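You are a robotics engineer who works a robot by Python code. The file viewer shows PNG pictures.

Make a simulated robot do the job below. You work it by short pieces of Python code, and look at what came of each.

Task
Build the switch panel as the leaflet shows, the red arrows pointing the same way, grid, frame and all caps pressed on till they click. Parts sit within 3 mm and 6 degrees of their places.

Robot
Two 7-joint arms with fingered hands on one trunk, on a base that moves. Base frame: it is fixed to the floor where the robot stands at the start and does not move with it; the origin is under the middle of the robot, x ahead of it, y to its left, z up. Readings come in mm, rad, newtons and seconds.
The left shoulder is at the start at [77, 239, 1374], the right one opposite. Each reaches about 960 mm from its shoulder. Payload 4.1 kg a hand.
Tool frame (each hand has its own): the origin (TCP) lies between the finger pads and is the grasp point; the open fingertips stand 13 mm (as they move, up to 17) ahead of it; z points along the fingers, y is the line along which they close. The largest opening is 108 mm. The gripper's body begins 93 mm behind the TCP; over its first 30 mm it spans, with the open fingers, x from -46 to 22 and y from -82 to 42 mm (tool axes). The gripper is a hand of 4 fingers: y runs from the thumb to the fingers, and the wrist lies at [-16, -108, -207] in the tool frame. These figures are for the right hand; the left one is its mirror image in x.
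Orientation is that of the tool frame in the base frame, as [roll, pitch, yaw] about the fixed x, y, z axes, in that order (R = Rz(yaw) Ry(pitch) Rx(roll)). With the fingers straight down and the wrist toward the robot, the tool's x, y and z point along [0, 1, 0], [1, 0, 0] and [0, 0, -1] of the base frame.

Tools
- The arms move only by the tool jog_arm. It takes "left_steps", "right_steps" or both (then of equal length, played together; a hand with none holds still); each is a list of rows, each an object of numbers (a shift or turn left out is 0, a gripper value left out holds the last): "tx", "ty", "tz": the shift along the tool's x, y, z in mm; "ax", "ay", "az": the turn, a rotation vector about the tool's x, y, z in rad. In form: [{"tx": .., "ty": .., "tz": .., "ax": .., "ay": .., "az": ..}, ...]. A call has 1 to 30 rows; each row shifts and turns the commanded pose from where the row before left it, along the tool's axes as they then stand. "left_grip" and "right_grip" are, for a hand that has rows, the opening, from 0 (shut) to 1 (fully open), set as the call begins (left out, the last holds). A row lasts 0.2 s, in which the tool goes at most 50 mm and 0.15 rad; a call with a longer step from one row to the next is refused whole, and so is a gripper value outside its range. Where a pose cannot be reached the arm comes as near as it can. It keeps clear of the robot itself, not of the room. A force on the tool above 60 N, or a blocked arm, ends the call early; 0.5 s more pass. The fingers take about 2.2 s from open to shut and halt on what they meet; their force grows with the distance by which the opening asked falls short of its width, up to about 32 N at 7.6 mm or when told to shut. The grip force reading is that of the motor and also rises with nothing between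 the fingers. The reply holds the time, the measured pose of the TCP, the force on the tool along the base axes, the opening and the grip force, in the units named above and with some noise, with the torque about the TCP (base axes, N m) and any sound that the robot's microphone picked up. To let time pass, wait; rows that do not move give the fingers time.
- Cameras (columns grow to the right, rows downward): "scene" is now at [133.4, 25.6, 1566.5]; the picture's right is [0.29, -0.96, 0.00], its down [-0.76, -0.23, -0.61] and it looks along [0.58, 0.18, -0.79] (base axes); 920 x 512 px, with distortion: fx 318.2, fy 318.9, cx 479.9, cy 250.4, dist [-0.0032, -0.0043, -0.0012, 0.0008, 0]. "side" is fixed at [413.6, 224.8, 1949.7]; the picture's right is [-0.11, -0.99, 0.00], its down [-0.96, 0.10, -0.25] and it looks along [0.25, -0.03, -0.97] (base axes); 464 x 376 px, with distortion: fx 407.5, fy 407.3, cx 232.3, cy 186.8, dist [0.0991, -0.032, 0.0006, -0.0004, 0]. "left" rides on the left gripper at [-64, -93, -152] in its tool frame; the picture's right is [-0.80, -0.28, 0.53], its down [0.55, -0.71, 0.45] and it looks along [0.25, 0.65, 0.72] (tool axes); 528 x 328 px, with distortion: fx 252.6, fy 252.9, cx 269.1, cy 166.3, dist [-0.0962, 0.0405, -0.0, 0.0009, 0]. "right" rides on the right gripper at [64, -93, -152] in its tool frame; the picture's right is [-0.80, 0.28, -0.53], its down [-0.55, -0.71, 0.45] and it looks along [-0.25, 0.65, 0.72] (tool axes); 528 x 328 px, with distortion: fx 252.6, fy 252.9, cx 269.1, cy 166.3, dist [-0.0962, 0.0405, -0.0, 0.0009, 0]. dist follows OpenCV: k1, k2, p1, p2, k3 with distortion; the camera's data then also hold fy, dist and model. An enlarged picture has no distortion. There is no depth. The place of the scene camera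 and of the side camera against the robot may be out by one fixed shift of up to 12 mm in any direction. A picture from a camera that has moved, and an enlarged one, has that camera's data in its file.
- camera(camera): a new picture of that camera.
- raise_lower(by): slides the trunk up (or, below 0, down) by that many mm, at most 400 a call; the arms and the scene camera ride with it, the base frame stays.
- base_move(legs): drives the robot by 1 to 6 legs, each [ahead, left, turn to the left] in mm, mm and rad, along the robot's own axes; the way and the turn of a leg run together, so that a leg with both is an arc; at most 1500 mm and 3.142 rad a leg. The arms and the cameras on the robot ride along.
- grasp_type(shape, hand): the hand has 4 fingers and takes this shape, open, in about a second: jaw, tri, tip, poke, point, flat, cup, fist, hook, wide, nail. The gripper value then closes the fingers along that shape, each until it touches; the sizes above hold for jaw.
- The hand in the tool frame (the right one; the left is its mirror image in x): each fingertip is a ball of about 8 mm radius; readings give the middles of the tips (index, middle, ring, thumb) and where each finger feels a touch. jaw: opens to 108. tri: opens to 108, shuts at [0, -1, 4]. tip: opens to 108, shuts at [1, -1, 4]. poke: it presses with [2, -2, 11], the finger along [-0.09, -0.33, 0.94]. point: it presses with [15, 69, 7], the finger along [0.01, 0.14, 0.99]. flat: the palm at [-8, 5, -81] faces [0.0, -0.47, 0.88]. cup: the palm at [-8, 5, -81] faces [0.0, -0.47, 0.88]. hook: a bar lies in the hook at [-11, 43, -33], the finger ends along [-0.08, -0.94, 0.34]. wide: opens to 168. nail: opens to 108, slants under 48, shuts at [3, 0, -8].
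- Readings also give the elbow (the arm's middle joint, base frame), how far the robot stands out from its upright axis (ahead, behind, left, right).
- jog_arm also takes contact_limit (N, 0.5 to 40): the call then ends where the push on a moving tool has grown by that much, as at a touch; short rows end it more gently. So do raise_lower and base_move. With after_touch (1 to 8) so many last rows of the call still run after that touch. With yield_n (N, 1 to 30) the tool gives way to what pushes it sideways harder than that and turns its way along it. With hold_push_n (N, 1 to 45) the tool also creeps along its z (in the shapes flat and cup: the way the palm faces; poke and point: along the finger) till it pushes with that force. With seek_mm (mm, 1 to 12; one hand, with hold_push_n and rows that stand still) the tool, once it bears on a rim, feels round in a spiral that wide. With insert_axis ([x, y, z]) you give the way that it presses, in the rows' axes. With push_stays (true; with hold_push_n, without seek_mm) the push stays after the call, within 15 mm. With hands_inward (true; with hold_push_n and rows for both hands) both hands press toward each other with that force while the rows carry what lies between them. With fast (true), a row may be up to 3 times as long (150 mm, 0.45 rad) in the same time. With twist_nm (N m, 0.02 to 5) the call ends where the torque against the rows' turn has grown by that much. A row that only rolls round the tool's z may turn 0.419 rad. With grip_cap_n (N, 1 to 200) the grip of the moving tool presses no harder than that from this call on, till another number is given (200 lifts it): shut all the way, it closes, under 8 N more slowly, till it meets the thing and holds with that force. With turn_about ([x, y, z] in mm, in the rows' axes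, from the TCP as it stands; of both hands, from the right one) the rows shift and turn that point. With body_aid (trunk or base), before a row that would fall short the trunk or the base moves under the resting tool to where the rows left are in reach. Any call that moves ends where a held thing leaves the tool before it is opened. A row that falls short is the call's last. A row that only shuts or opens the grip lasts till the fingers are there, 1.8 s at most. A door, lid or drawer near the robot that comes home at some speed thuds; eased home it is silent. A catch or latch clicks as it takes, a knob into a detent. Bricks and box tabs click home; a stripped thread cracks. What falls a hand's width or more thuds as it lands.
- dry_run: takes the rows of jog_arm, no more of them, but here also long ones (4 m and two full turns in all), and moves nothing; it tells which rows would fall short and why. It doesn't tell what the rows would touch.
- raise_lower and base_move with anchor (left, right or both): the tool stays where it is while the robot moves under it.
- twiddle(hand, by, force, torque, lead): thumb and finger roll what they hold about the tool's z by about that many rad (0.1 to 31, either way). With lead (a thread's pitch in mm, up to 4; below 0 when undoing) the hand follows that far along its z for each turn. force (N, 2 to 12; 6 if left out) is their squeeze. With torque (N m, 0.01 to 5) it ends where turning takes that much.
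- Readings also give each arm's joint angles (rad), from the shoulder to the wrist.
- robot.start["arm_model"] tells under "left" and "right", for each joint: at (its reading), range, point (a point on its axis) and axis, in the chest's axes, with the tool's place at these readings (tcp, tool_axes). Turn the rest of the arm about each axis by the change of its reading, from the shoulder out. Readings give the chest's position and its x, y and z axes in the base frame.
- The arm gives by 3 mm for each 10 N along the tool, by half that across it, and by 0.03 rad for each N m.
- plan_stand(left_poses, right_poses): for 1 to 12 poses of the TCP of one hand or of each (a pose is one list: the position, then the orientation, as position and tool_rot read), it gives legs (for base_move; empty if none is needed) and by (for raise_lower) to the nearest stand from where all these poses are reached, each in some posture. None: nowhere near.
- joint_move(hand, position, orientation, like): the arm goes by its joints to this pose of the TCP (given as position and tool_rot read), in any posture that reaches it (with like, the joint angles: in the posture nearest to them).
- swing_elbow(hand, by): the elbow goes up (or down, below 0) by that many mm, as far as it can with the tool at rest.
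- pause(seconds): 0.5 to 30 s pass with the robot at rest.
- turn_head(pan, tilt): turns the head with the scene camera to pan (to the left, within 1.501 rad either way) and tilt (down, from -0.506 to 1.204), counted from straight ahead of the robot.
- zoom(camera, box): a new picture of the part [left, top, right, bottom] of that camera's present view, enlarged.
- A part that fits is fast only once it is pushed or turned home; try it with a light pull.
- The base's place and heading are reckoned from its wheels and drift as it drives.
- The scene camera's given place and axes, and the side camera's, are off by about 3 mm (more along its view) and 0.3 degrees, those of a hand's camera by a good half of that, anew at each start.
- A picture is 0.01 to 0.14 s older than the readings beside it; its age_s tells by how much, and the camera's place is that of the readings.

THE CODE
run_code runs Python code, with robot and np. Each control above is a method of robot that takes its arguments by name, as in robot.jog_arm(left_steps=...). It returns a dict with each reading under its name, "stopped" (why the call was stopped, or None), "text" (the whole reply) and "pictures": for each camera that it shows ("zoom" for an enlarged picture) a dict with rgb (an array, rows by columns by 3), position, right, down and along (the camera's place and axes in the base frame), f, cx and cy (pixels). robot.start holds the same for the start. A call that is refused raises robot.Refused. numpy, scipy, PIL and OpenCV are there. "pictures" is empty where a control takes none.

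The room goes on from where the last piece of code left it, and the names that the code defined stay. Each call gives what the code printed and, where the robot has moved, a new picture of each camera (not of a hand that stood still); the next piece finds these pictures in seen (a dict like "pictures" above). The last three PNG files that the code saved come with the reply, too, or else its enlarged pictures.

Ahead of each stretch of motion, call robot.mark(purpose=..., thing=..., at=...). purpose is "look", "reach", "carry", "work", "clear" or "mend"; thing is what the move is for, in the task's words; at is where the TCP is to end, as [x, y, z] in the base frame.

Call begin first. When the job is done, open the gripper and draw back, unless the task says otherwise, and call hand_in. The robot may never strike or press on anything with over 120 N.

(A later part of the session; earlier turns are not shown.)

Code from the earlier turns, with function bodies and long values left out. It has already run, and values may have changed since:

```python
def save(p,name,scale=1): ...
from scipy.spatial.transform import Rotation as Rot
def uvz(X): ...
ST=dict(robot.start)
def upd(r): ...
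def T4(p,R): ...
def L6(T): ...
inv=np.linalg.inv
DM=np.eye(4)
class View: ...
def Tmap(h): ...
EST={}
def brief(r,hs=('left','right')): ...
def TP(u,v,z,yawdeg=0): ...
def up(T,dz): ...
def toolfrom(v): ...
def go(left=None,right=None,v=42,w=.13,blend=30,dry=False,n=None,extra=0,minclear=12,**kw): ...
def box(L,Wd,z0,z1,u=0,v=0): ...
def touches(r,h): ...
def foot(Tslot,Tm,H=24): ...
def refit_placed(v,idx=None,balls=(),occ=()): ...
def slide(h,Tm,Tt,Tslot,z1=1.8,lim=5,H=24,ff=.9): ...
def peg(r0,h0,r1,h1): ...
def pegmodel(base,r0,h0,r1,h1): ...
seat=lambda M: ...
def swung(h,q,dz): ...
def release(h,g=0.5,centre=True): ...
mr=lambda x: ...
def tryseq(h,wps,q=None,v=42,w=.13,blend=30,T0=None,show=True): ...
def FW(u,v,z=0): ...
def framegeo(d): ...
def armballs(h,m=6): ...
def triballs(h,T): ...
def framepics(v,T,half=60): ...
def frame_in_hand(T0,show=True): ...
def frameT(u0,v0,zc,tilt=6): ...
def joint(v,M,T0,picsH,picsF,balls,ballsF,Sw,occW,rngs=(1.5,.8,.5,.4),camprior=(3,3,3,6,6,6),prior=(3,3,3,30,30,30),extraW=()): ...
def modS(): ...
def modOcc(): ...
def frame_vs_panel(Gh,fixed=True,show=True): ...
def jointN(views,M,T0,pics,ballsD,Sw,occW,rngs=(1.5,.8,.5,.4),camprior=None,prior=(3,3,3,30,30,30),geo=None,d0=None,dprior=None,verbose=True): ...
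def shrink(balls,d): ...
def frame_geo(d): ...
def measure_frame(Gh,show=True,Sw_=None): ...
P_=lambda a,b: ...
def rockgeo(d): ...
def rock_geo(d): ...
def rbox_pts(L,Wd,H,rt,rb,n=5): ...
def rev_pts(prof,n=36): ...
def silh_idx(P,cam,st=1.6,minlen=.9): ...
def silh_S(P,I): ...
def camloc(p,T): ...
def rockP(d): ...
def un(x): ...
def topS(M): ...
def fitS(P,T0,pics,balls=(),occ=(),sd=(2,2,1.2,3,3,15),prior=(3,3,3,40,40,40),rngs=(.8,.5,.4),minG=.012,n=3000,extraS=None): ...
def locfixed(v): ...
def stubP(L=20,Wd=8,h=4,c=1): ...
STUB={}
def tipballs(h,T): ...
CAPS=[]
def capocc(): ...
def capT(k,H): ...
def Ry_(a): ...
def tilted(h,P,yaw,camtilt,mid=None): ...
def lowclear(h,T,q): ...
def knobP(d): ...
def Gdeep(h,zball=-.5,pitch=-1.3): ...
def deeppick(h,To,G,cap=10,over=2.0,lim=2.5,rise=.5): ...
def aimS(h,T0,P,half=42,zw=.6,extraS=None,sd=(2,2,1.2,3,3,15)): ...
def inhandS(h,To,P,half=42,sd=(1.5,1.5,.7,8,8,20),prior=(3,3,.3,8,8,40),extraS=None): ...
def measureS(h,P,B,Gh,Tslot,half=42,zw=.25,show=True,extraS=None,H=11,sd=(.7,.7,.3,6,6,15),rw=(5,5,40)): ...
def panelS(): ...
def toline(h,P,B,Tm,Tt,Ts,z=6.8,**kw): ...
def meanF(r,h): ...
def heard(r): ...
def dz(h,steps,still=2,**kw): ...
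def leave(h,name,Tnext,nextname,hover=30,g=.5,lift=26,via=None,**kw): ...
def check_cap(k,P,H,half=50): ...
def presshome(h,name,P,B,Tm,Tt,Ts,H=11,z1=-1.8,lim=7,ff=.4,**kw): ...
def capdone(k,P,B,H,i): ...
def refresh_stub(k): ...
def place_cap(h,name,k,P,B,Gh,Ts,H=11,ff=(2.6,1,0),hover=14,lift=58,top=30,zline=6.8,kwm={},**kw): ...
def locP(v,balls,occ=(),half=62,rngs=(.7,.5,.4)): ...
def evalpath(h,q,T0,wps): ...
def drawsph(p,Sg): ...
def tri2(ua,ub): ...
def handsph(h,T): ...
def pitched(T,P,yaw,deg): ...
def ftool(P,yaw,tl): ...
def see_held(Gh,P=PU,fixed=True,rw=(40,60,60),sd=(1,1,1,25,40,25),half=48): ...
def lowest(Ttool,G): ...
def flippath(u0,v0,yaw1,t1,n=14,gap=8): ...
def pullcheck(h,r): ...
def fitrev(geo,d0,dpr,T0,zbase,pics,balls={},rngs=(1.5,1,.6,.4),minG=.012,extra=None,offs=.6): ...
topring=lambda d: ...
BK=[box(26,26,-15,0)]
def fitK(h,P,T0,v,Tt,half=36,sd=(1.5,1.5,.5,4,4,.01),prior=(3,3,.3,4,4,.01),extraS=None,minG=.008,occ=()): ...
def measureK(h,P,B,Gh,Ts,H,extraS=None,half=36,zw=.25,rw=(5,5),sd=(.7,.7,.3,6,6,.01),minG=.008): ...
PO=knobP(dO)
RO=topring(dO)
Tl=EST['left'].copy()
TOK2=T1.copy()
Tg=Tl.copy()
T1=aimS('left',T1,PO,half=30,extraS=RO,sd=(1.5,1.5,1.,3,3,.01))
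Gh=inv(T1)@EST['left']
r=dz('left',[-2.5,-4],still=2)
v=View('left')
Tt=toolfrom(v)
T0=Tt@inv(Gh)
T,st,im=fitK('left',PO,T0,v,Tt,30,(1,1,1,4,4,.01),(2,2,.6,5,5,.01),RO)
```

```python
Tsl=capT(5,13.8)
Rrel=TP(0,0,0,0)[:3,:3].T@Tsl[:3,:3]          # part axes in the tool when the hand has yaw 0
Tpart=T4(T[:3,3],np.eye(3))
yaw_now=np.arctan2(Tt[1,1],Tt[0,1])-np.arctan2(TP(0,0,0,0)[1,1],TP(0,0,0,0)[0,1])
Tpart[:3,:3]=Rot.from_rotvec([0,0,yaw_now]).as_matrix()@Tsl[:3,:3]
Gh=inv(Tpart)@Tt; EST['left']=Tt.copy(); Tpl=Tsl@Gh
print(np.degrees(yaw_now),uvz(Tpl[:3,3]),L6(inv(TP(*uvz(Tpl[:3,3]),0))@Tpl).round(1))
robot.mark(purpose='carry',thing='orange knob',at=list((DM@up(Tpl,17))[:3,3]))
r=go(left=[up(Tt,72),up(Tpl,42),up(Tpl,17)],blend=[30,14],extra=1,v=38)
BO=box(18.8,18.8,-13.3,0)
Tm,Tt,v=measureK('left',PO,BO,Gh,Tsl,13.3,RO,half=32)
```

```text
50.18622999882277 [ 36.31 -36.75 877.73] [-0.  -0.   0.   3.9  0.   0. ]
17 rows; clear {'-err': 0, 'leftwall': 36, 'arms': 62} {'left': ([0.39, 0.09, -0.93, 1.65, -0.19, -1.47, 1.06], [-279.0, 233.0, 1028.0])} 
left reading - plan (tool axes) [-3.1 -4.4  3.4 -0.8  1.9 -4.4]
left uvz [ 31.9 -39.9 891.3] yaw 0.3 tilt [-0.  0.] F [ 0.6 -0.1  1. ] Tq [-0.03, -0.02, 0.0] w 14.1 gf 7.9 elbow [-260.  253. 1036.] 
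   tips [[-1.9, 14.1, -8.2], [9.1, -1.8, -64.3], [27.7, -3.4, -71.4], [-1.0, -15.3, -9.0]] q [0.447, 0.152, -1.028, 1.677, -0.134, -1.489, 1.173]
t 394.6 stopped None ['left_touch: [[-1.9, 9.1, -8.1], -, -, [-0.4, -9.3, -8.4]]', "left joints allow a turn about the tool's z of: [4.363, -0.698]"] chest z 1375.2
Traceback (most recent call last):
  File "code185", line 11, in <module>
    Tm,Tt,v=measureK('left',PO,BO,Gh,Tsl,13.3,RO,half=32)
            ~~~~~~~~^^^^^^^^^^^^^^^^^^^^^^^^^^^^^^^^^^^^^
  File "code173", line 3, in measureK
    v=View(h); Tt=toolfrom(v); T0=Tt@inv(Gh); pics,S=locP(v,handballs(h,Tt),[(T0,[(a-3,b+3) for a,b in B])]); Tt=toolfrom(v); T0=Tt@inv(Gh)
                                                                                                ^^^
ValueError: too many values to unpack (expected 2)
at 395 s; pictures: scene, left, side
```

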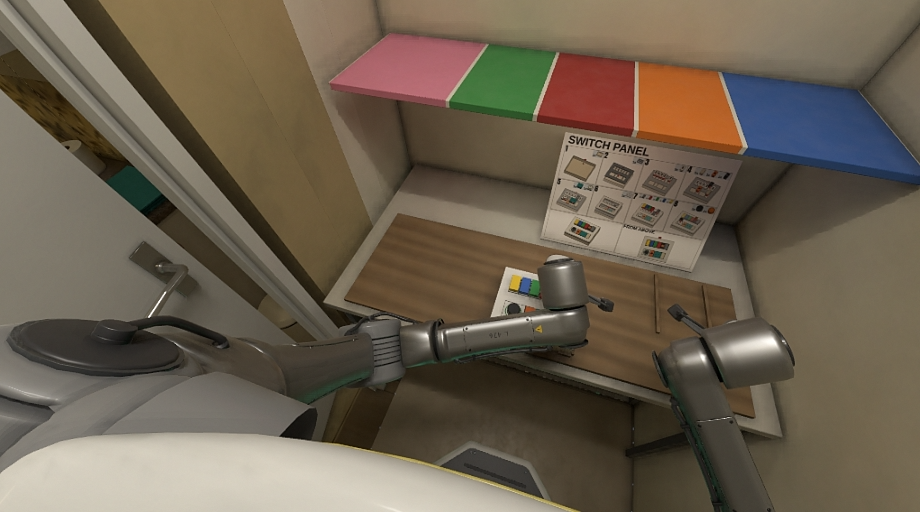

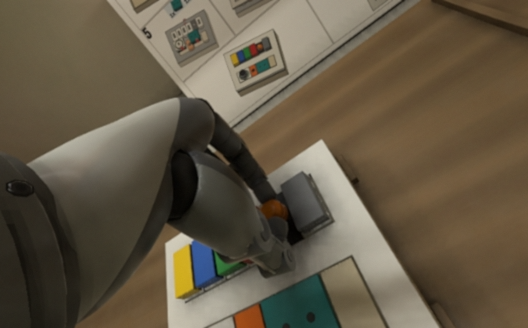

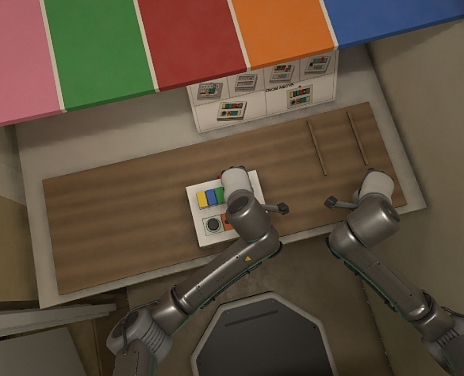

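```python
print(BK, BO)
BO=[box(18.8,18.8,-13.3,0)]
Tm,Tt,v=measureK('left',PO,BO,Gh,Tsl,13.3,RO,half=32,zw=.6,sd=(1.2,1.2,.8,8,8,.01),rw=(8,8))
print((inv(Tt)@Tm)[:3,3].round(1))
```

```text
[(array([-13., -13., -15.]), array([13., 13.,  0.]))] (array([ -9.4,  -9.4, -13.3]), array([9.4, 9.4, 0. ]))
left located [ 1.2 -0.2 -0.3 -0.6 -4.9 -3. ] (378, 0.1, 0.79)
part vs place [-3.73 -3.97 13.58 -0.96 -6.61  9.06] foot [-3.64 -3.99  0.28] [('left', 30, 0.09)] change in hand [-0.7 -0.2 -0.5 -4.3 -1.3 -0. ] cam-reading [-0.7  1.4 -0.4 -4.4  1.4 -4.7]
[ -0.8  -0.9 -10.1]
at 395 s; pictures: a.png
```

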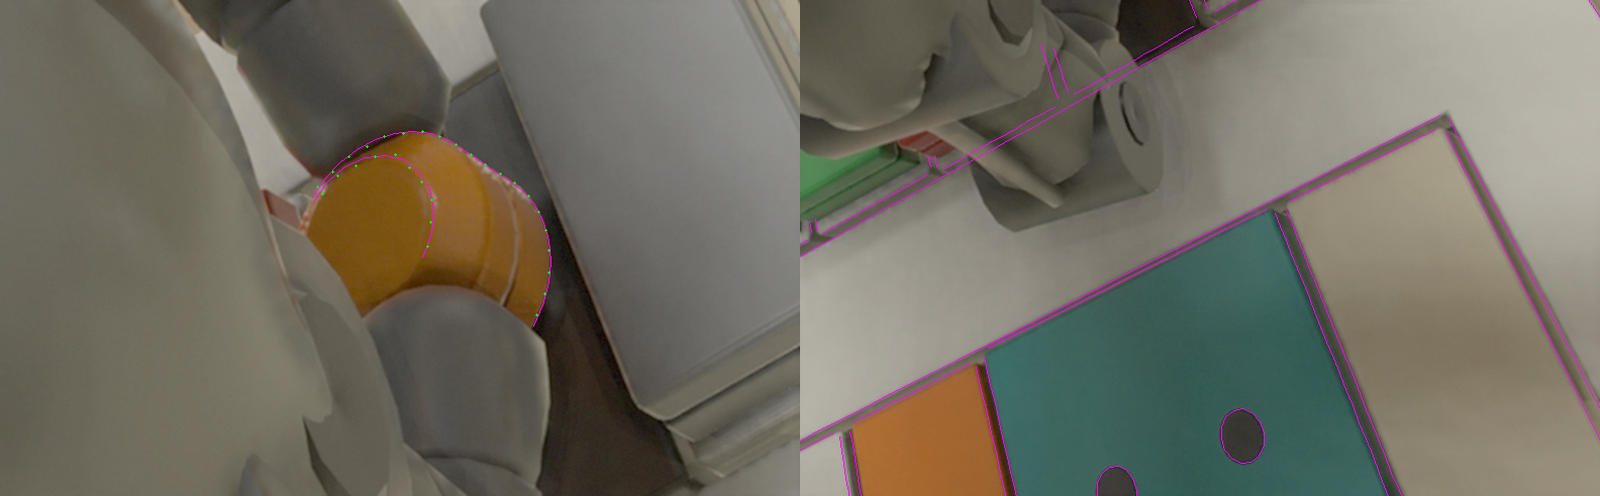

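```python
Gh=inv(Tm)@Tt; EST['left']=Tt.copy()
e=L6(inv(Tsl)@Tm); Rs=Tsl[:3,:3]
A=Tt.copy(); A[:3,3]+=Rs@[-e[0]*.85,-e[1]*.9,-1.0]
Bq=Tt.copy(); Bq[:3,3]+=Rs@[-e[0],-e[1],8.0-e[2]]
robot.mark(purpose='carry',thing='orange knob',at=list((DM@Bq)[:3,3]))
r=go(left=[A,Bq],v=3.5,blend=1.5,extra=1)
Tm,Tt,v=measureK('left',PO,BO,Gh,Tsl,13.3,RO,half=32,zw=.4,sd=(1.,1.,.6,8,8,.01),rw=(8,8))
print((inv(Tt)@Tm)[:3,3].round(1))
```

```text
left reading - plan (tool axes) [ 3.5 -0.   0.1  4.4 -1.4  4.7]
left uvz [ 37.  -33.  886.2] yaw 0.3 tilt [-0.  0.] F [-0.1  0.5  0.8] Tq [0.0, 0.02, -0.02] w 13.6 gf 8.6 elbow [-260.  260. 1038.] 
   tips [[-1.9, 14.1, -8.2], [9.1, -1.8, -64.3], [27.7, -3.4, -71.4], [-1.0, -16.0, -8.6]] q [0.447, 0.162, -1.019, 1.665, -0.129, -1.466, 1.169]
t 396.3 stopped None ['left_touch: [[-2.2, 9.7, -8.4], -, -, [-0.7, -9.4, -8.0]]', "left joints allow a turn about the tool's z of: [4.363, -0.698]"] chest z 1375.2
left located [ 0.7  1.   0.1  2.2 -2.8 -4.3] (345, 0.1, 0.89)
part vs place [  1.91   2.56   8.48 -10.56  -9.59   7.82] foot [ 2.04  2.42 -4.82] [('left', 31, 0.05)] change in hand [ 0.2  0.1 -0.  -5.  -1.9 -0. ] cam-reading [-1.1  1.8 -0.6 -5.4 -3.2 -3.5]
[ -0.7  -0.7 -10.1]
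at 396 s; pictures: scene, left, side, a.png
```

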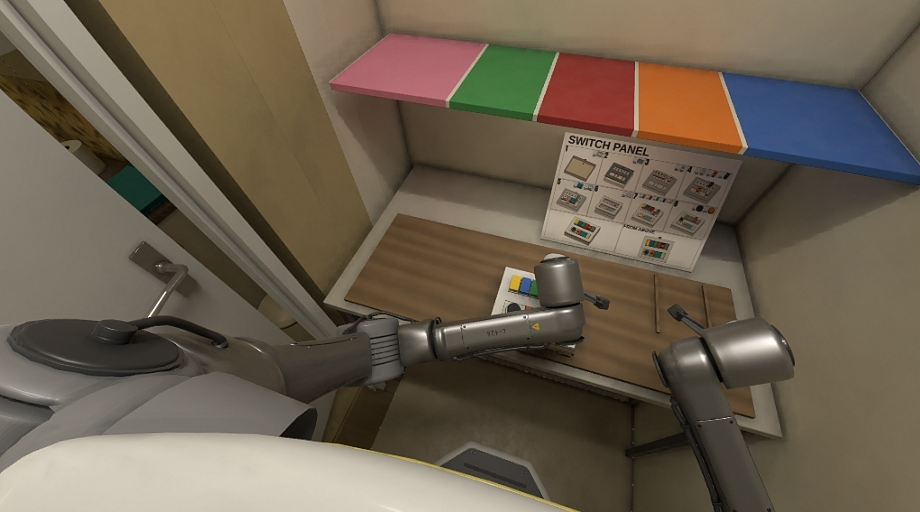

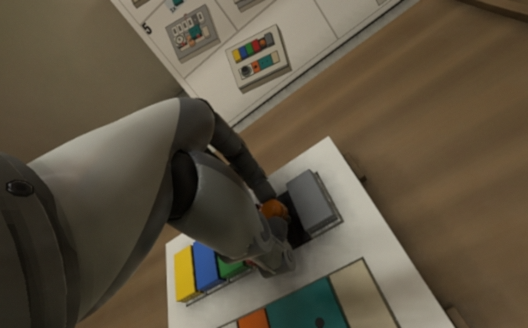

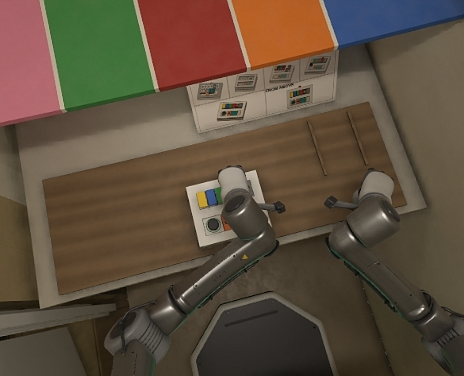

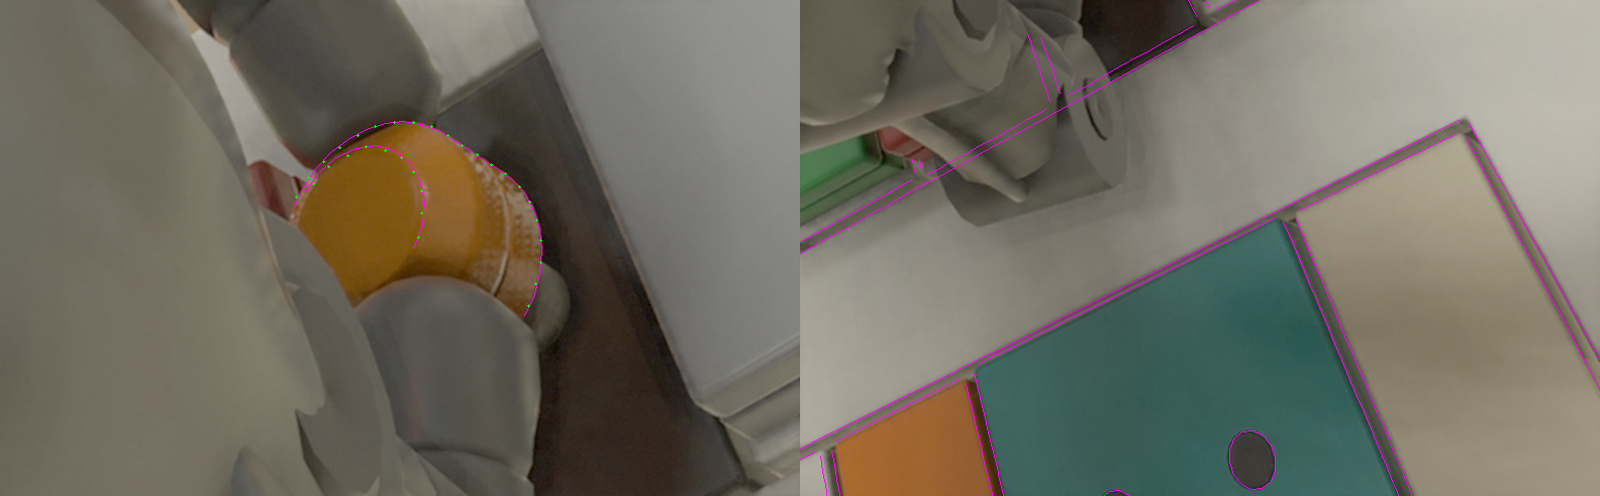

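```python
Gh=inv(Tm)@Tt; EST['left']=Tt.copy()
e=L6(inv(Tsl)@Tm); f=foot(Tsl,Tm,13.3)
Bq=Tt.copy(); Bq[:3,3]+=Rs@[-f[0]*.85,-f[1]*.85,-1.3]
robot.mark(purpose='carry',thing='orange knob',at=list((DM@Bq)[:3,3]))
r=go(left=[Bq],v=2,extra=1)
Tm,Tt,v=measureK('left',PO,BO,Gh,Tsl,13.3,RO,half=32,zw=.4,sd=(1.,1.,.6,8,8,.01),rw=(8,8))
print((inv(Tt)@Tm)[:3,3].round(1))
```

```text
left reading - plan (tool axes) [ 0.7 -1.9 -0.8  5.4  3.2  3.5]
left uvz [ 35.1 -35.5 886.3] yaw 0.3 tilt [-0.  0.] F [0.2 0.6 0.3] Tq [-0.01, 0.05, 0.02] w 13.7 gf 8.3 elbow [-258.  258. 1036.] 
   tips [[-1.9, 14.1, -8.2], [9.1, -1.8, -64.3], [27.7, -3.4, -71.4], [-1.0, -16.0, -8.6]] q [0.445, 0.157, -1.023, 1.662, -0.133, -1.464, 1.171]
t 397.4 stopped None ['left_touch: [[-2.3, 9.7, -7.6], -, -, [-1.7, -9.5, -7.3]]', "left joints allow a turn about the tool's z of: [4.363, -0.698]"] chest z 1375.2
left located [ 1.1 -0.5  0.5  2.6 -8.1 -1.1] (363, 0.1, 0.84)
part vs place [  0.43   0.48   7.06  -8.54 -12.67  10.16] foot [ 0.6   0.36 -6.24] [('left', 30, 0.07)] change in hand [-0.   0.  -0.1 -4.1 -2.  -0. ] cam-reading [-0.7  2.2  0.8 -6.5  2.9 -5.9]
[-0.7 -0.8 -9.9]
at 397 s; pictures: scene, side, a.png
```

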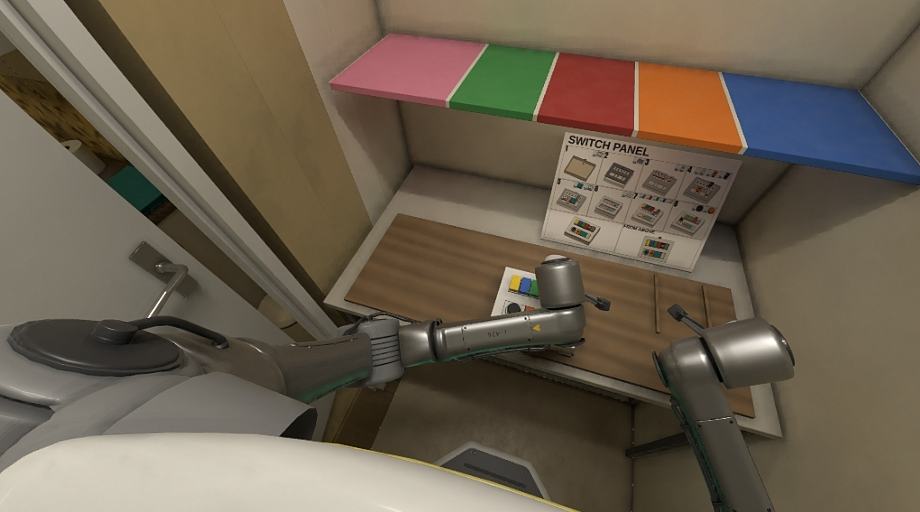

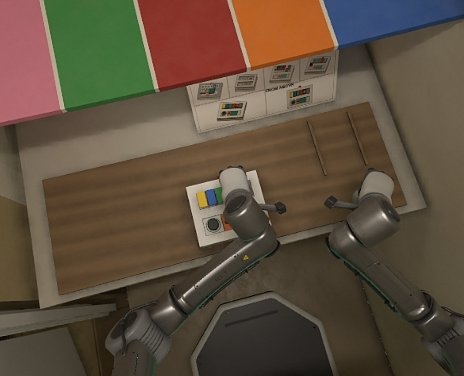

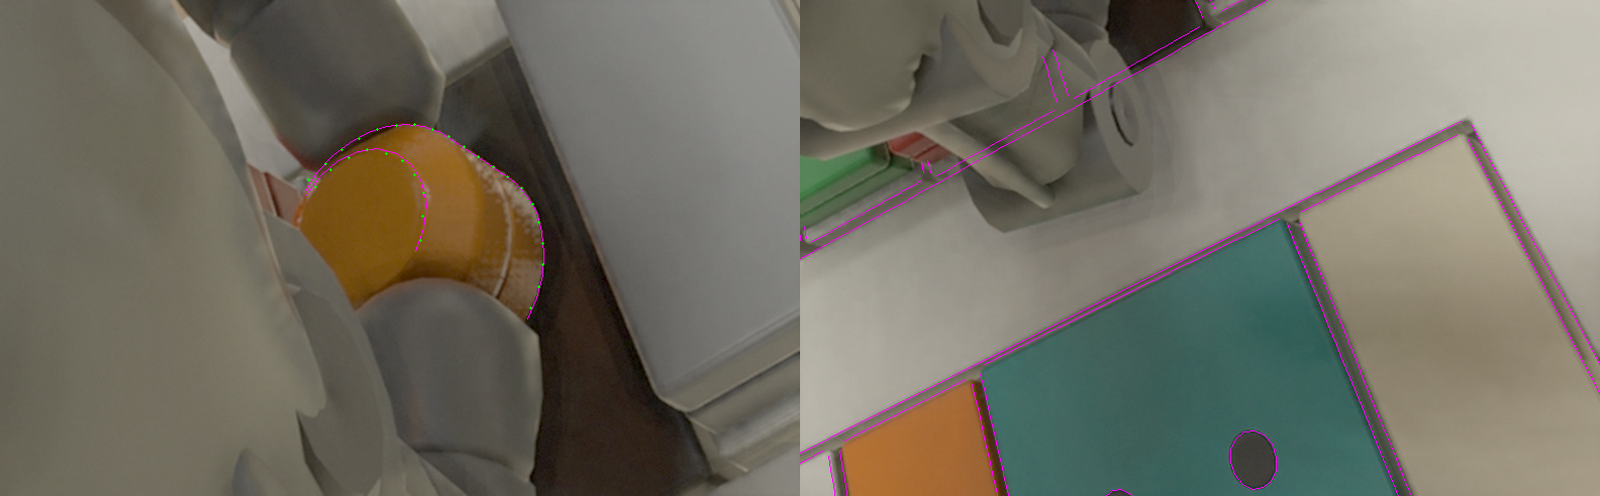

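```python
r=presshome('left','orange knob',PO,BO,Tm,Tt,Tsl,H=13.3,ff=.1,z1=-2.0,lim=6.5)
Gh=inv(Tm)@Tt
Tm2,Tt2,v=measureK('left',PO,BO,Gh,Tsl,13.3,RO,half=32,zw=.8,sd=(1.2,1.2,1.,10,10,.01),rw=(12,12))
print((inv(Tt2)@Tm2)[:3,3].round(1))
```

```text
left reading - plan (tool axes) [ 1.5 -0.8 -2.   6.5 -2.9  5.9]
left uvz [ 36.1 -35.1 878.4] yaw 0.3 tilt [-0.  0.] F [1.6 0.6 3.7] Tq [0.01, -0.02, 0.04] w 14.8 gf 8.0 elbow [-264.  259. 1034.] 
   tips [[-2.4, 14.0, -8.0], [9.1, -1.8, -64.3], [27.7, -3.4, -71.4], [-0.7, -15.7, -10.0]] q [0.438, 0.155, -1.028, 1.644, -0.141, -1.445, 1.178]
t 399.1 stopped None ['left_touch: [[-1.9, 8.6, -5.0], -, -, [-1.6, -10.6, -4.1]]', "left joints allow a turn about the tool's z of: [4.363, -0.698]", 'heard: snap'] chest z 1375.3
went down 7.9 of 7.1 ['heard: snap'] [[-1.9, 8.6, -5.0], None, None, [-1.6, -10.6, -4.1]]
left located [ 2.4  0.   0.8 -0.8 -6.9 -4.4] (359, 0.11, 0.84)
part vs place [ -0.     0.26  -1.03  -0.83 -17.05  10.61] foot [  0.22   0.25 -14.33] [('left', 31, 0.07)] change in hand [ 0.7  0.2 -0.6  9.  -4.4 -0. ] cam-reading [-1.5  0.1  0.4 -6.5  1.6 -6.2]
[-0.4 -0.1 -9.4]
at 399 s; pictures: scene, left, side, a.png
```

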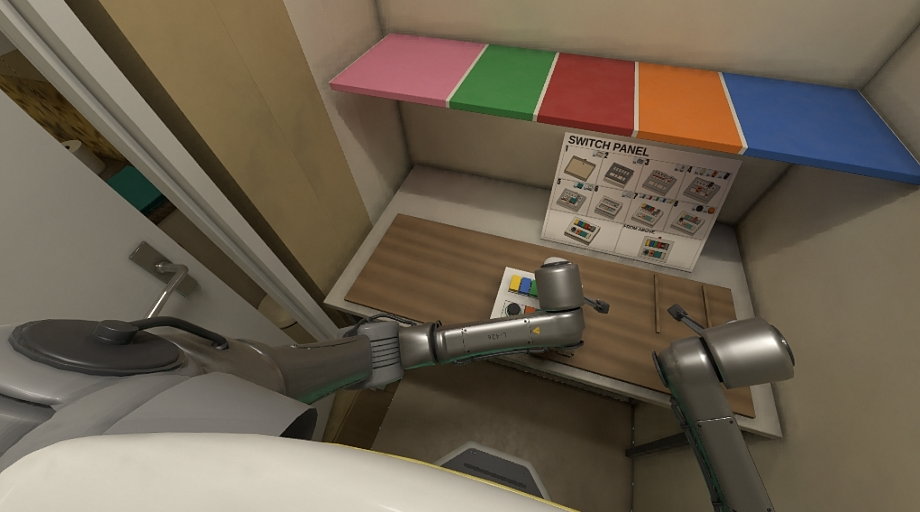

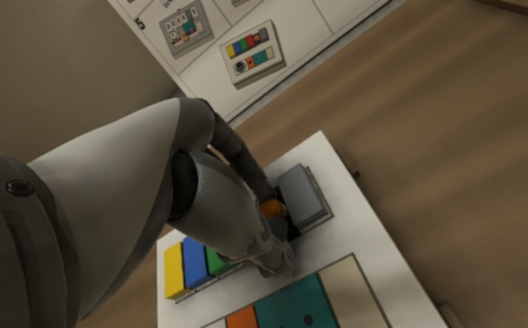

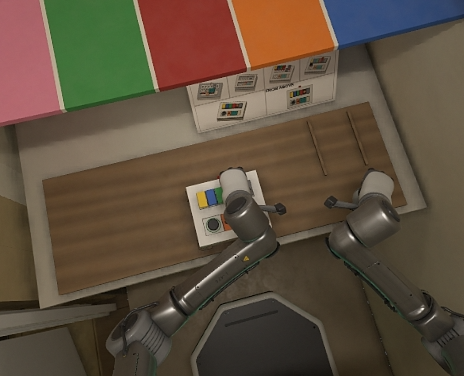

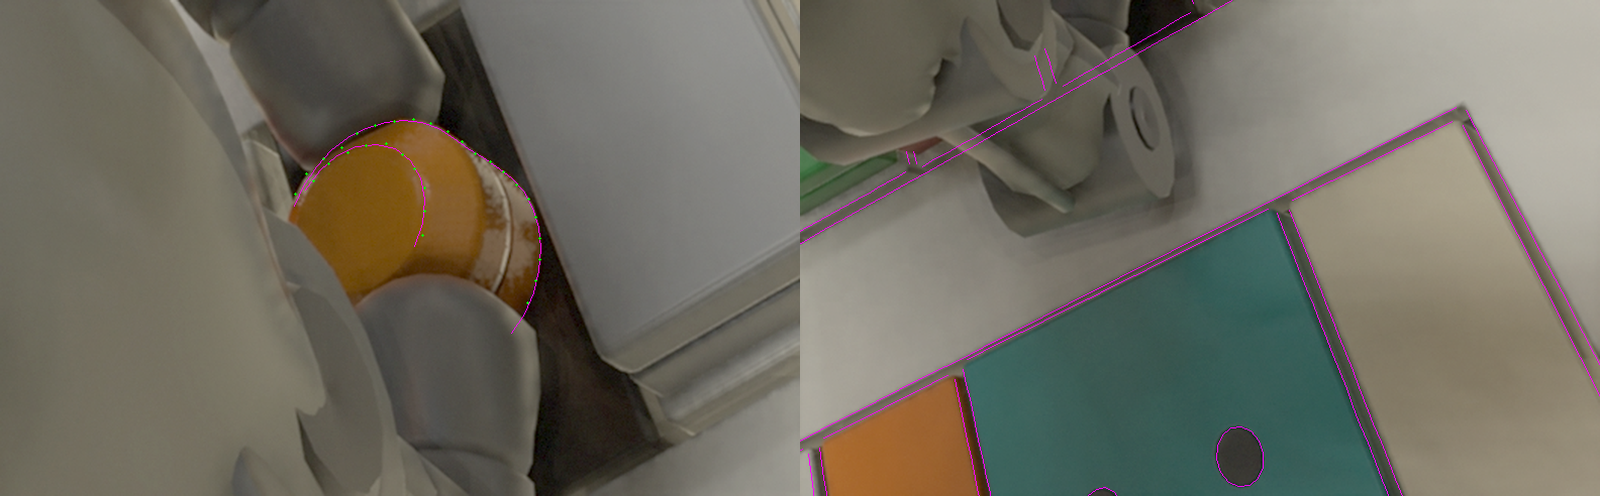

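```python
robot.mark(purpose='work',thing='orange knob',at=list((DM@up(Tmap('left'),2))[:3,3]))
r2=dz('left',[-1.9,-1.9],still=3); print(r2['left_fingertips'],r2['left_gripper_force'])
Gh=inv(Tm2)@Tt2
Tm3,Tt3,v=measureK('left',PO,BO,Gh,Tsl,13.3,RO,half=32,zw=1.,sd=(1.2,1.2,1.2,10,10,.01),rw=(12,12))
```

```text
z 879.4 F [-0.29 -0.38 -2.92] w 13.3 [[-3.3, 7.9, -7.8], None, None, [-2.1, -10.6, -3.8]] [] None
[[-2.4, 14.0, -8.0], [9.1, -1.8, -64.3], [27.7, -3.4, -71.4], [-1.3, -15.7, -8.3]] 7.9
left located [ 1.7 -0.7  0.9 -0.3 -6.8 -3. ] (367, 0.1, 0.85)
part vs place [  0.15   0.42  -0.69   1.88 -19.25  10.55] foot [  0.41   0.44 -13.99] [('left', 30, 0.05)] change in hand [-0.3  0.1 -0.9  1.3 -3.5 -0. ] cam-reading [-1.1  0.   0.2 -5.2  2.9 -6.2]
at 401 s; pictures: scene, side, a.png
```

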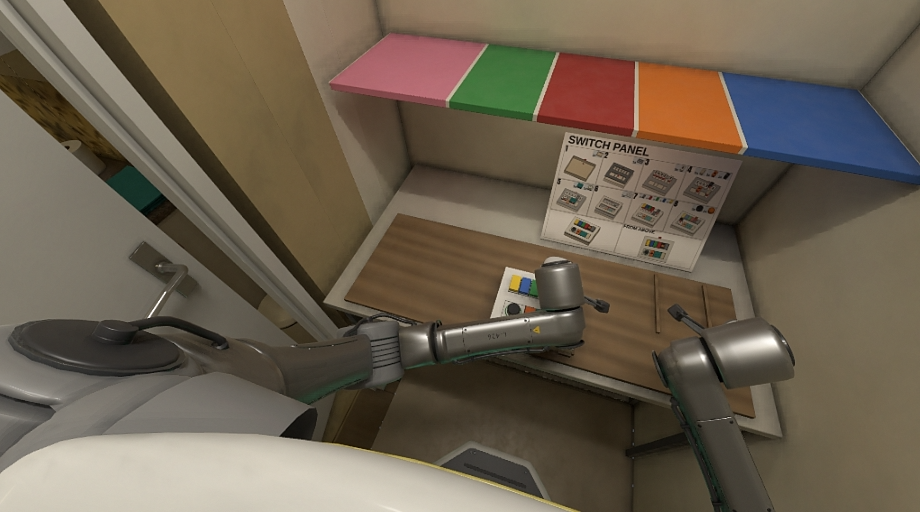

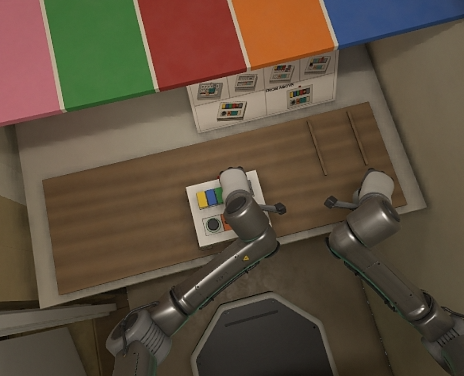

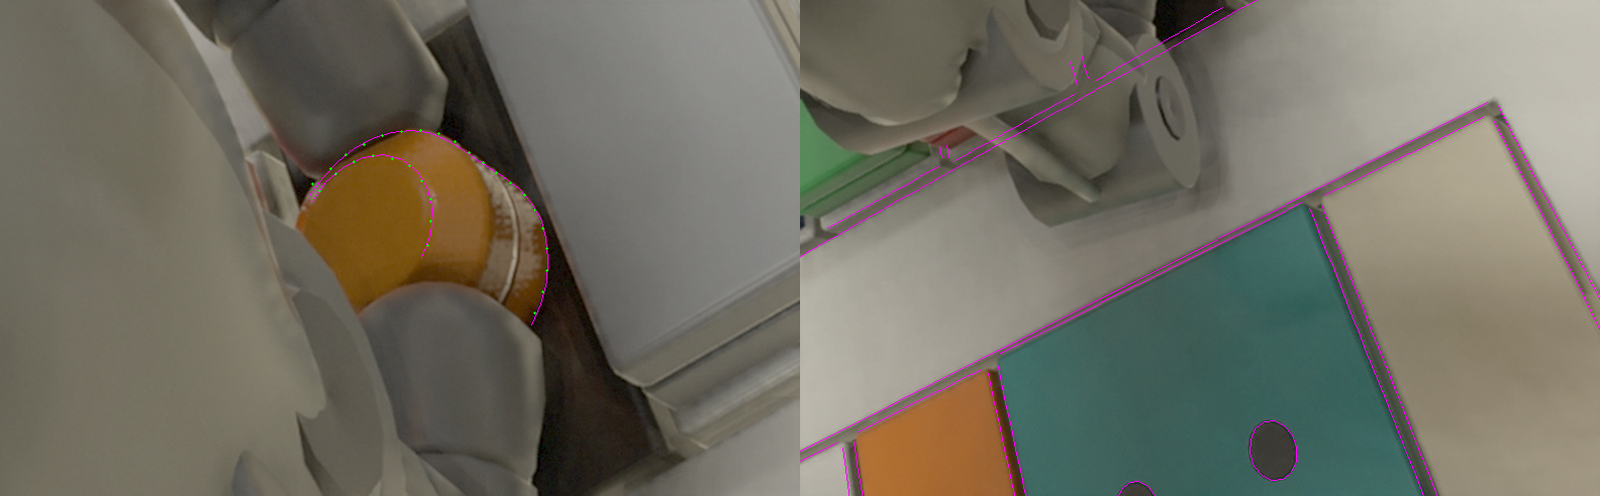

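```python
Tn=Tmap('left'); TLrest=TP(-30,290,960,38)
tryseq('left',[up(Tn,50),TLrest],blend=20,T0=Tn)
robot.mark(purpose='clear',thing='orange knob',at=list((DM@up(Tn,3))[:3,3]))
r=upd(robot.jog_arm(left_steps=[{'tz':0},{'tz':-.4},{'tz':-.8}],left_grip=.28)); EST.pop('left',None); brief(r,['left'])
assert r['left_gripper_width']>26 and not any(touches(r,'left') or [])
Tn=Tmap('left')
robot.mark(purpose='clear',thing='orange knob',at=list((DM@TLrest)[:3,3]))
r=go(left=[up(Tn,12),up(Tn,42)],v=16,blend=3)
r=go(left=[up(Tn,70),TLrest],blend=20,left_grip=1.0,extra=1)
```

```text
11 rows err 0.0 jm 0.22 {} [ 0.08  0.5  -0.53  2.19 -0.15 -1.79  1.25] elbow [-387.  403. 1037.]
left uvz [ 35.  -36.4 881.1] yaw 0.3 tilt [-0.  0.] F [ 0.6 -0.4  0.2] Tq [-0.01, 0.01, 0.0] w 30.9 gf 0.1 elbow [-262.  257. 1035.] 
   tips [[-1.5, 22.9, -7.3], [9.6, -4.2, -50.3], [26.7, -7.5, -60.7], [0.2, -22.9, -9.1]] q [0.44, 0.155, -1.026, 1.651, -0.14, -1.456, 1.175]
t 402.4 stopped None ["left joints allow a turn about the tool's z of: [4.363, -0.698]"] chest z 1375.2
left reading - plan (tool axes) [ 0.4 -0.3 -1.4  0.  -1.   0. ]
left uvz [ 34.7 -36.  924.5] yaw 0.3 tilt [-0.  0.] F [-0.4 -0.8  0.3] Tq [0.0, -0.03, 0.05] w 30.9 gf 0.0 elbow [-251.  256. 1043.] 
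   tips [[-1.5, 22.9, -7.3], [9.6, -4.2, -50.3], [26.7, -7.5, -60.7], [0.2, -22.9, -9.1]] q [0.473, 0.159, -0.998, 1.751, -0.106, -1.566, 1.143]
t 403.7 stopped None ["left joints allow a turn about the tool's z of: [4.538, -0.698]"] chest z 1374.3
11 rows; clear {'-err': 0, 'arms': 60} {'left': ([0.08, 0.5, -0.53, 2.19, -0.15, -1.79, 1.25], [-387.0, 403.0, 1036.0])} 
left reading - plan (tool axes) [-1.5  1.4 -1.2 -0.3 -0.6  1.8]
left uvz [-28.  289.7 961.2] yaw 37.9 tilt [ 0. -0.] F [-0.2 -0.5 -0.3] Tq [0.02, -0.01, 0.0] w 101.0 gf 0.1 elbow [-384.  416. 1040.] 
   tips [[0.8, 60.3, 3.0], [9.6, -4.2, -50.3], [26.7, -7.5, -60.7], [8.2, -61.9, 2.4]] q [0.094, 0.532, -0.562, 2.204, -0.133, -1.806, 1.288]
t 406.9 stopped None ["left joints allow a turn about the tool's z of: [5.236, -0.873]"] chest z 1373.5
at 407 s; pictures: scene, left, side
```

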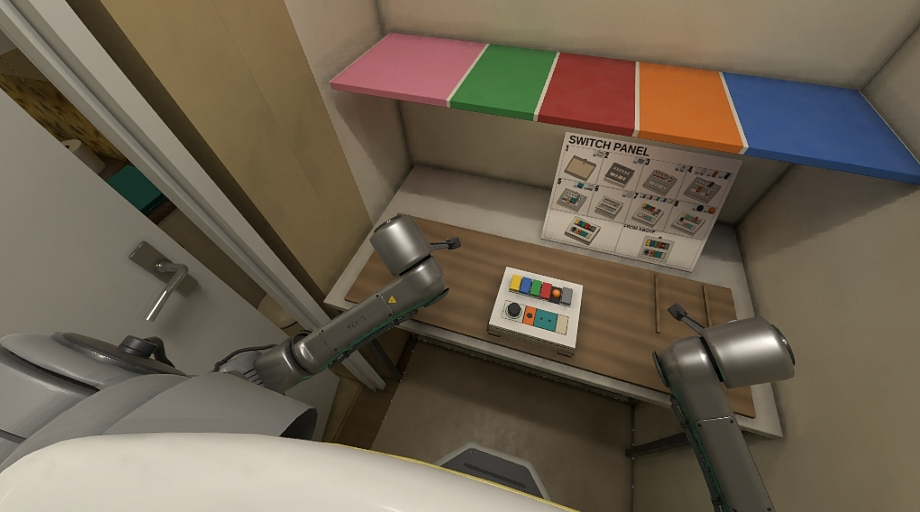

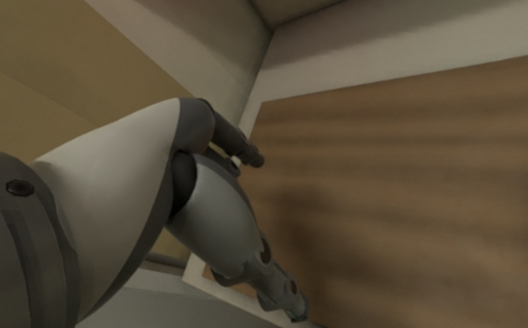

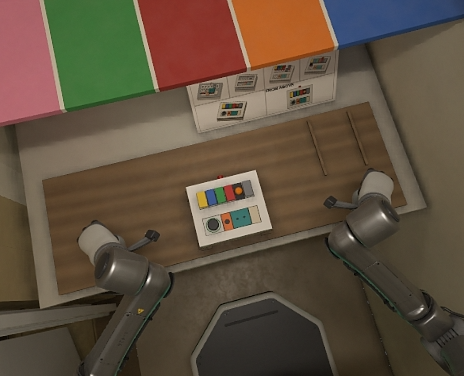

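```python
check_cap(5,PO,13.8)
from PIL import Image
def zz(cam,b): return robot.zoom(camera=cam,box=b)['pictures']['zoom']['rgb']
a=zz('scene',[475,255,600,365]); b=zz('side',[175,160,285,255]); c=zz('scene',[625,228,690,268]); d=zz('scene',[535,125,750,275])
def fit_h(im,h=640):
    I=Image.fromarray(np.asarray(im).astype(np.uint8)); return np.array(I.resize((int(I.width*h/I.height),h),Image.LANCZOS))
Image.fromarray(np.hstack([fit_h(a),fit_h(b)])).save('f1.png')
Image.fromarray(fit_h(c,560)).save('f2.png')
Image.fromarray(fit_h(d,900)).save('f3.png')
```

```text
scene [ 0.6  0.8 -1.   0.2 -1.4 -1.9] (556, 0.06, 0.96)
side [-0.1  0.6 -1.1  0.7 -0.1 -3.4] (516, 0.06, 0.97)
5 cap vs place [ -0.38   0.22   0.44   4.13   0.5  -37.16] [('scene', 37, 0.04), ('side', 34, 0.04)]
at 421 s; pictures: f1.png, f2.png, f3.png
```

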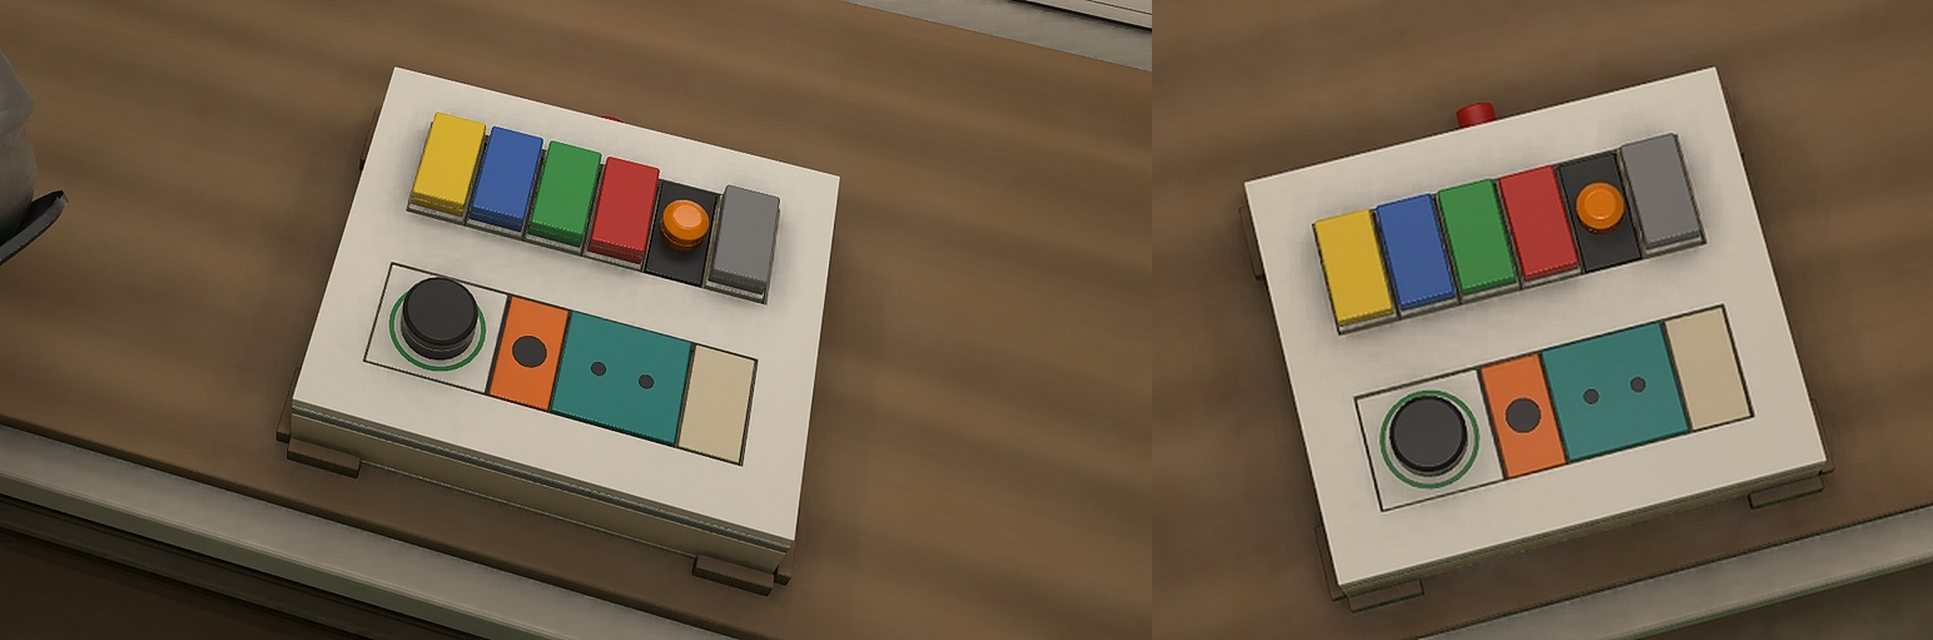

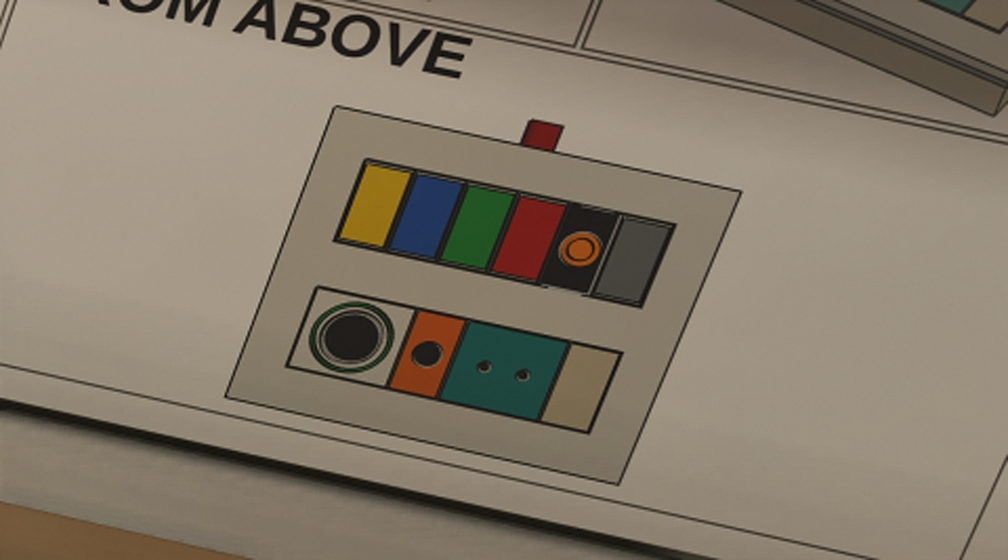

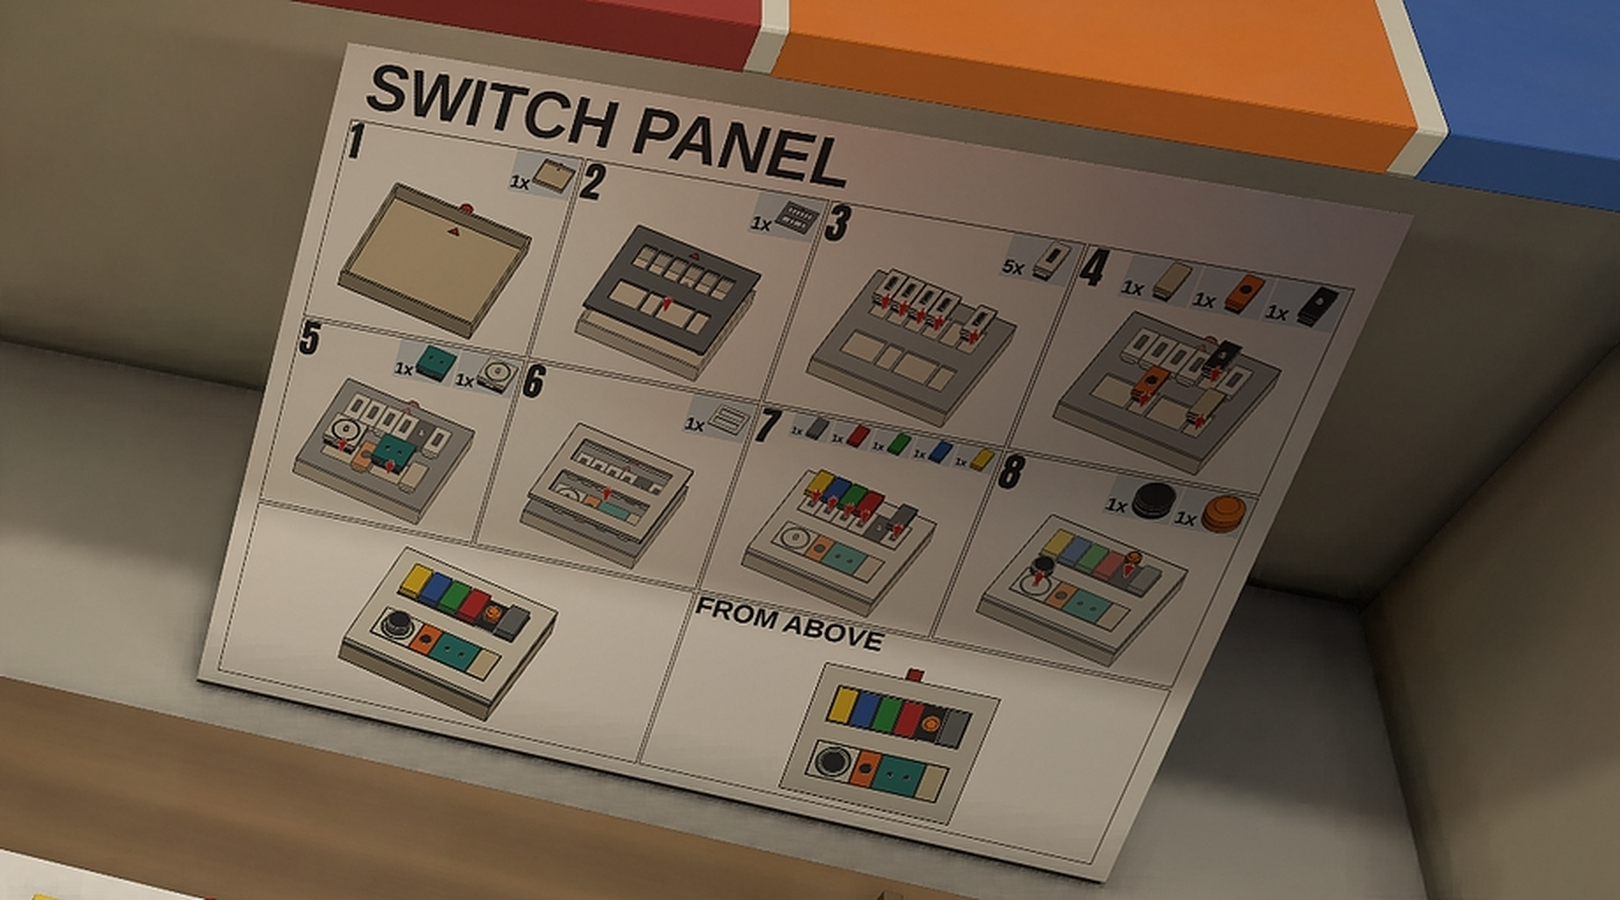

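```python
for (T_,P_,B_) in CAPS:
    p=uvz(T_[:3,3]); k=min(STUB,key=lambda k:np.linalg.norm(STUB[k][:2,3]-T_[:2,3]))
    check_cap(k,P_,15.5 if k=='dimmer' else 11.5)
a=zz('scene',[482,320,587,362]); Image.fromarray(fit_h(a,620)).save('g.png')
print(ST['left_gripper_width'],ST['right_gripper_width'])
```

```text
scene [ 0.5  0.7 -0.9  0.1 -1.2 -1.9] (556, 0.06, 0.96)
side [-0.3  0.5 -1.   0.6  0.1 -3.4] (515, 0.08, 0.98)
dimmer cap vs place [ -0.16   1.57   1.16  -4.71  -0.03 -12.55] [('scene', 18, 0.11), ('side', 34, 0.09)]
scene [ 0.5  0.7 -1.   0.1 -1.3 -1.9] (556, 0.06, 0.96)
side [-0.1  0.4 -1.1  0.6 -0.1 -3.4] (515, 0.06, 0.97)
5 cap vs place [ -1.12   0.25  -1.69   6.52  -2.   -10.5 ] [('scene', 60, 0.04), ('side', 77, 0.05)]
scene [ 0.5  0.8 -1.   0.2 -1.2 -1.9] (556, 0.06, 0.96)
side [ 0.   0.4 -1.1  0.6 -0.2 -3.4] (515, 0.06, 0.97)
5 cap vs place [ -1.12   0.26  -1.68   5.6   -2.11 -10.78] [('scene', 60, 0.04), ('side', 77, 0.05)]
scene [ 0.6  0.7 -1.   0.1 -1.4 -1.9] (556, 0.06, 0.96)
side [-0.1  0.6 -1.   0.7 -0.1 -3.4] (515, 0.07, 0.98)
5 cap vs place [ -1.12   0.25  -1.68   6.62  -1.99 -10.63] [('scene', 60, 0.04), ('side', 77, 0.01)]
scene [ 0.6  0.8 -1.   0.1 -1.3 -1.9] (556, 0.06, 0.96)
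side [-0.1  0.6 -1.   0.7 -0.1 -3.5] (515, 0.06, 0.97)
dimmer cap vs place [ -0.17   1.58   1.26  -3.95  -0.03 -19.1 ] [('scene', 21, 0.11), ('side', 36, 0.13)]
scene [ 0.6  0.7 -1.   0.1 -1.3 -1.9] (556, 0.06, 0.96)
side [-0.2  0.4 -1.   0.5 -0.1 -3.4] (515, 0.07, 0.98)
dimmer cap vs place [ -0.39  -0.26   0.88   4.01 -12.06   4.75] [('scene', 71, 0.05), ('side', 65, 0.05)]
101.0 49.4
at 487 s; pictures: g.png
```

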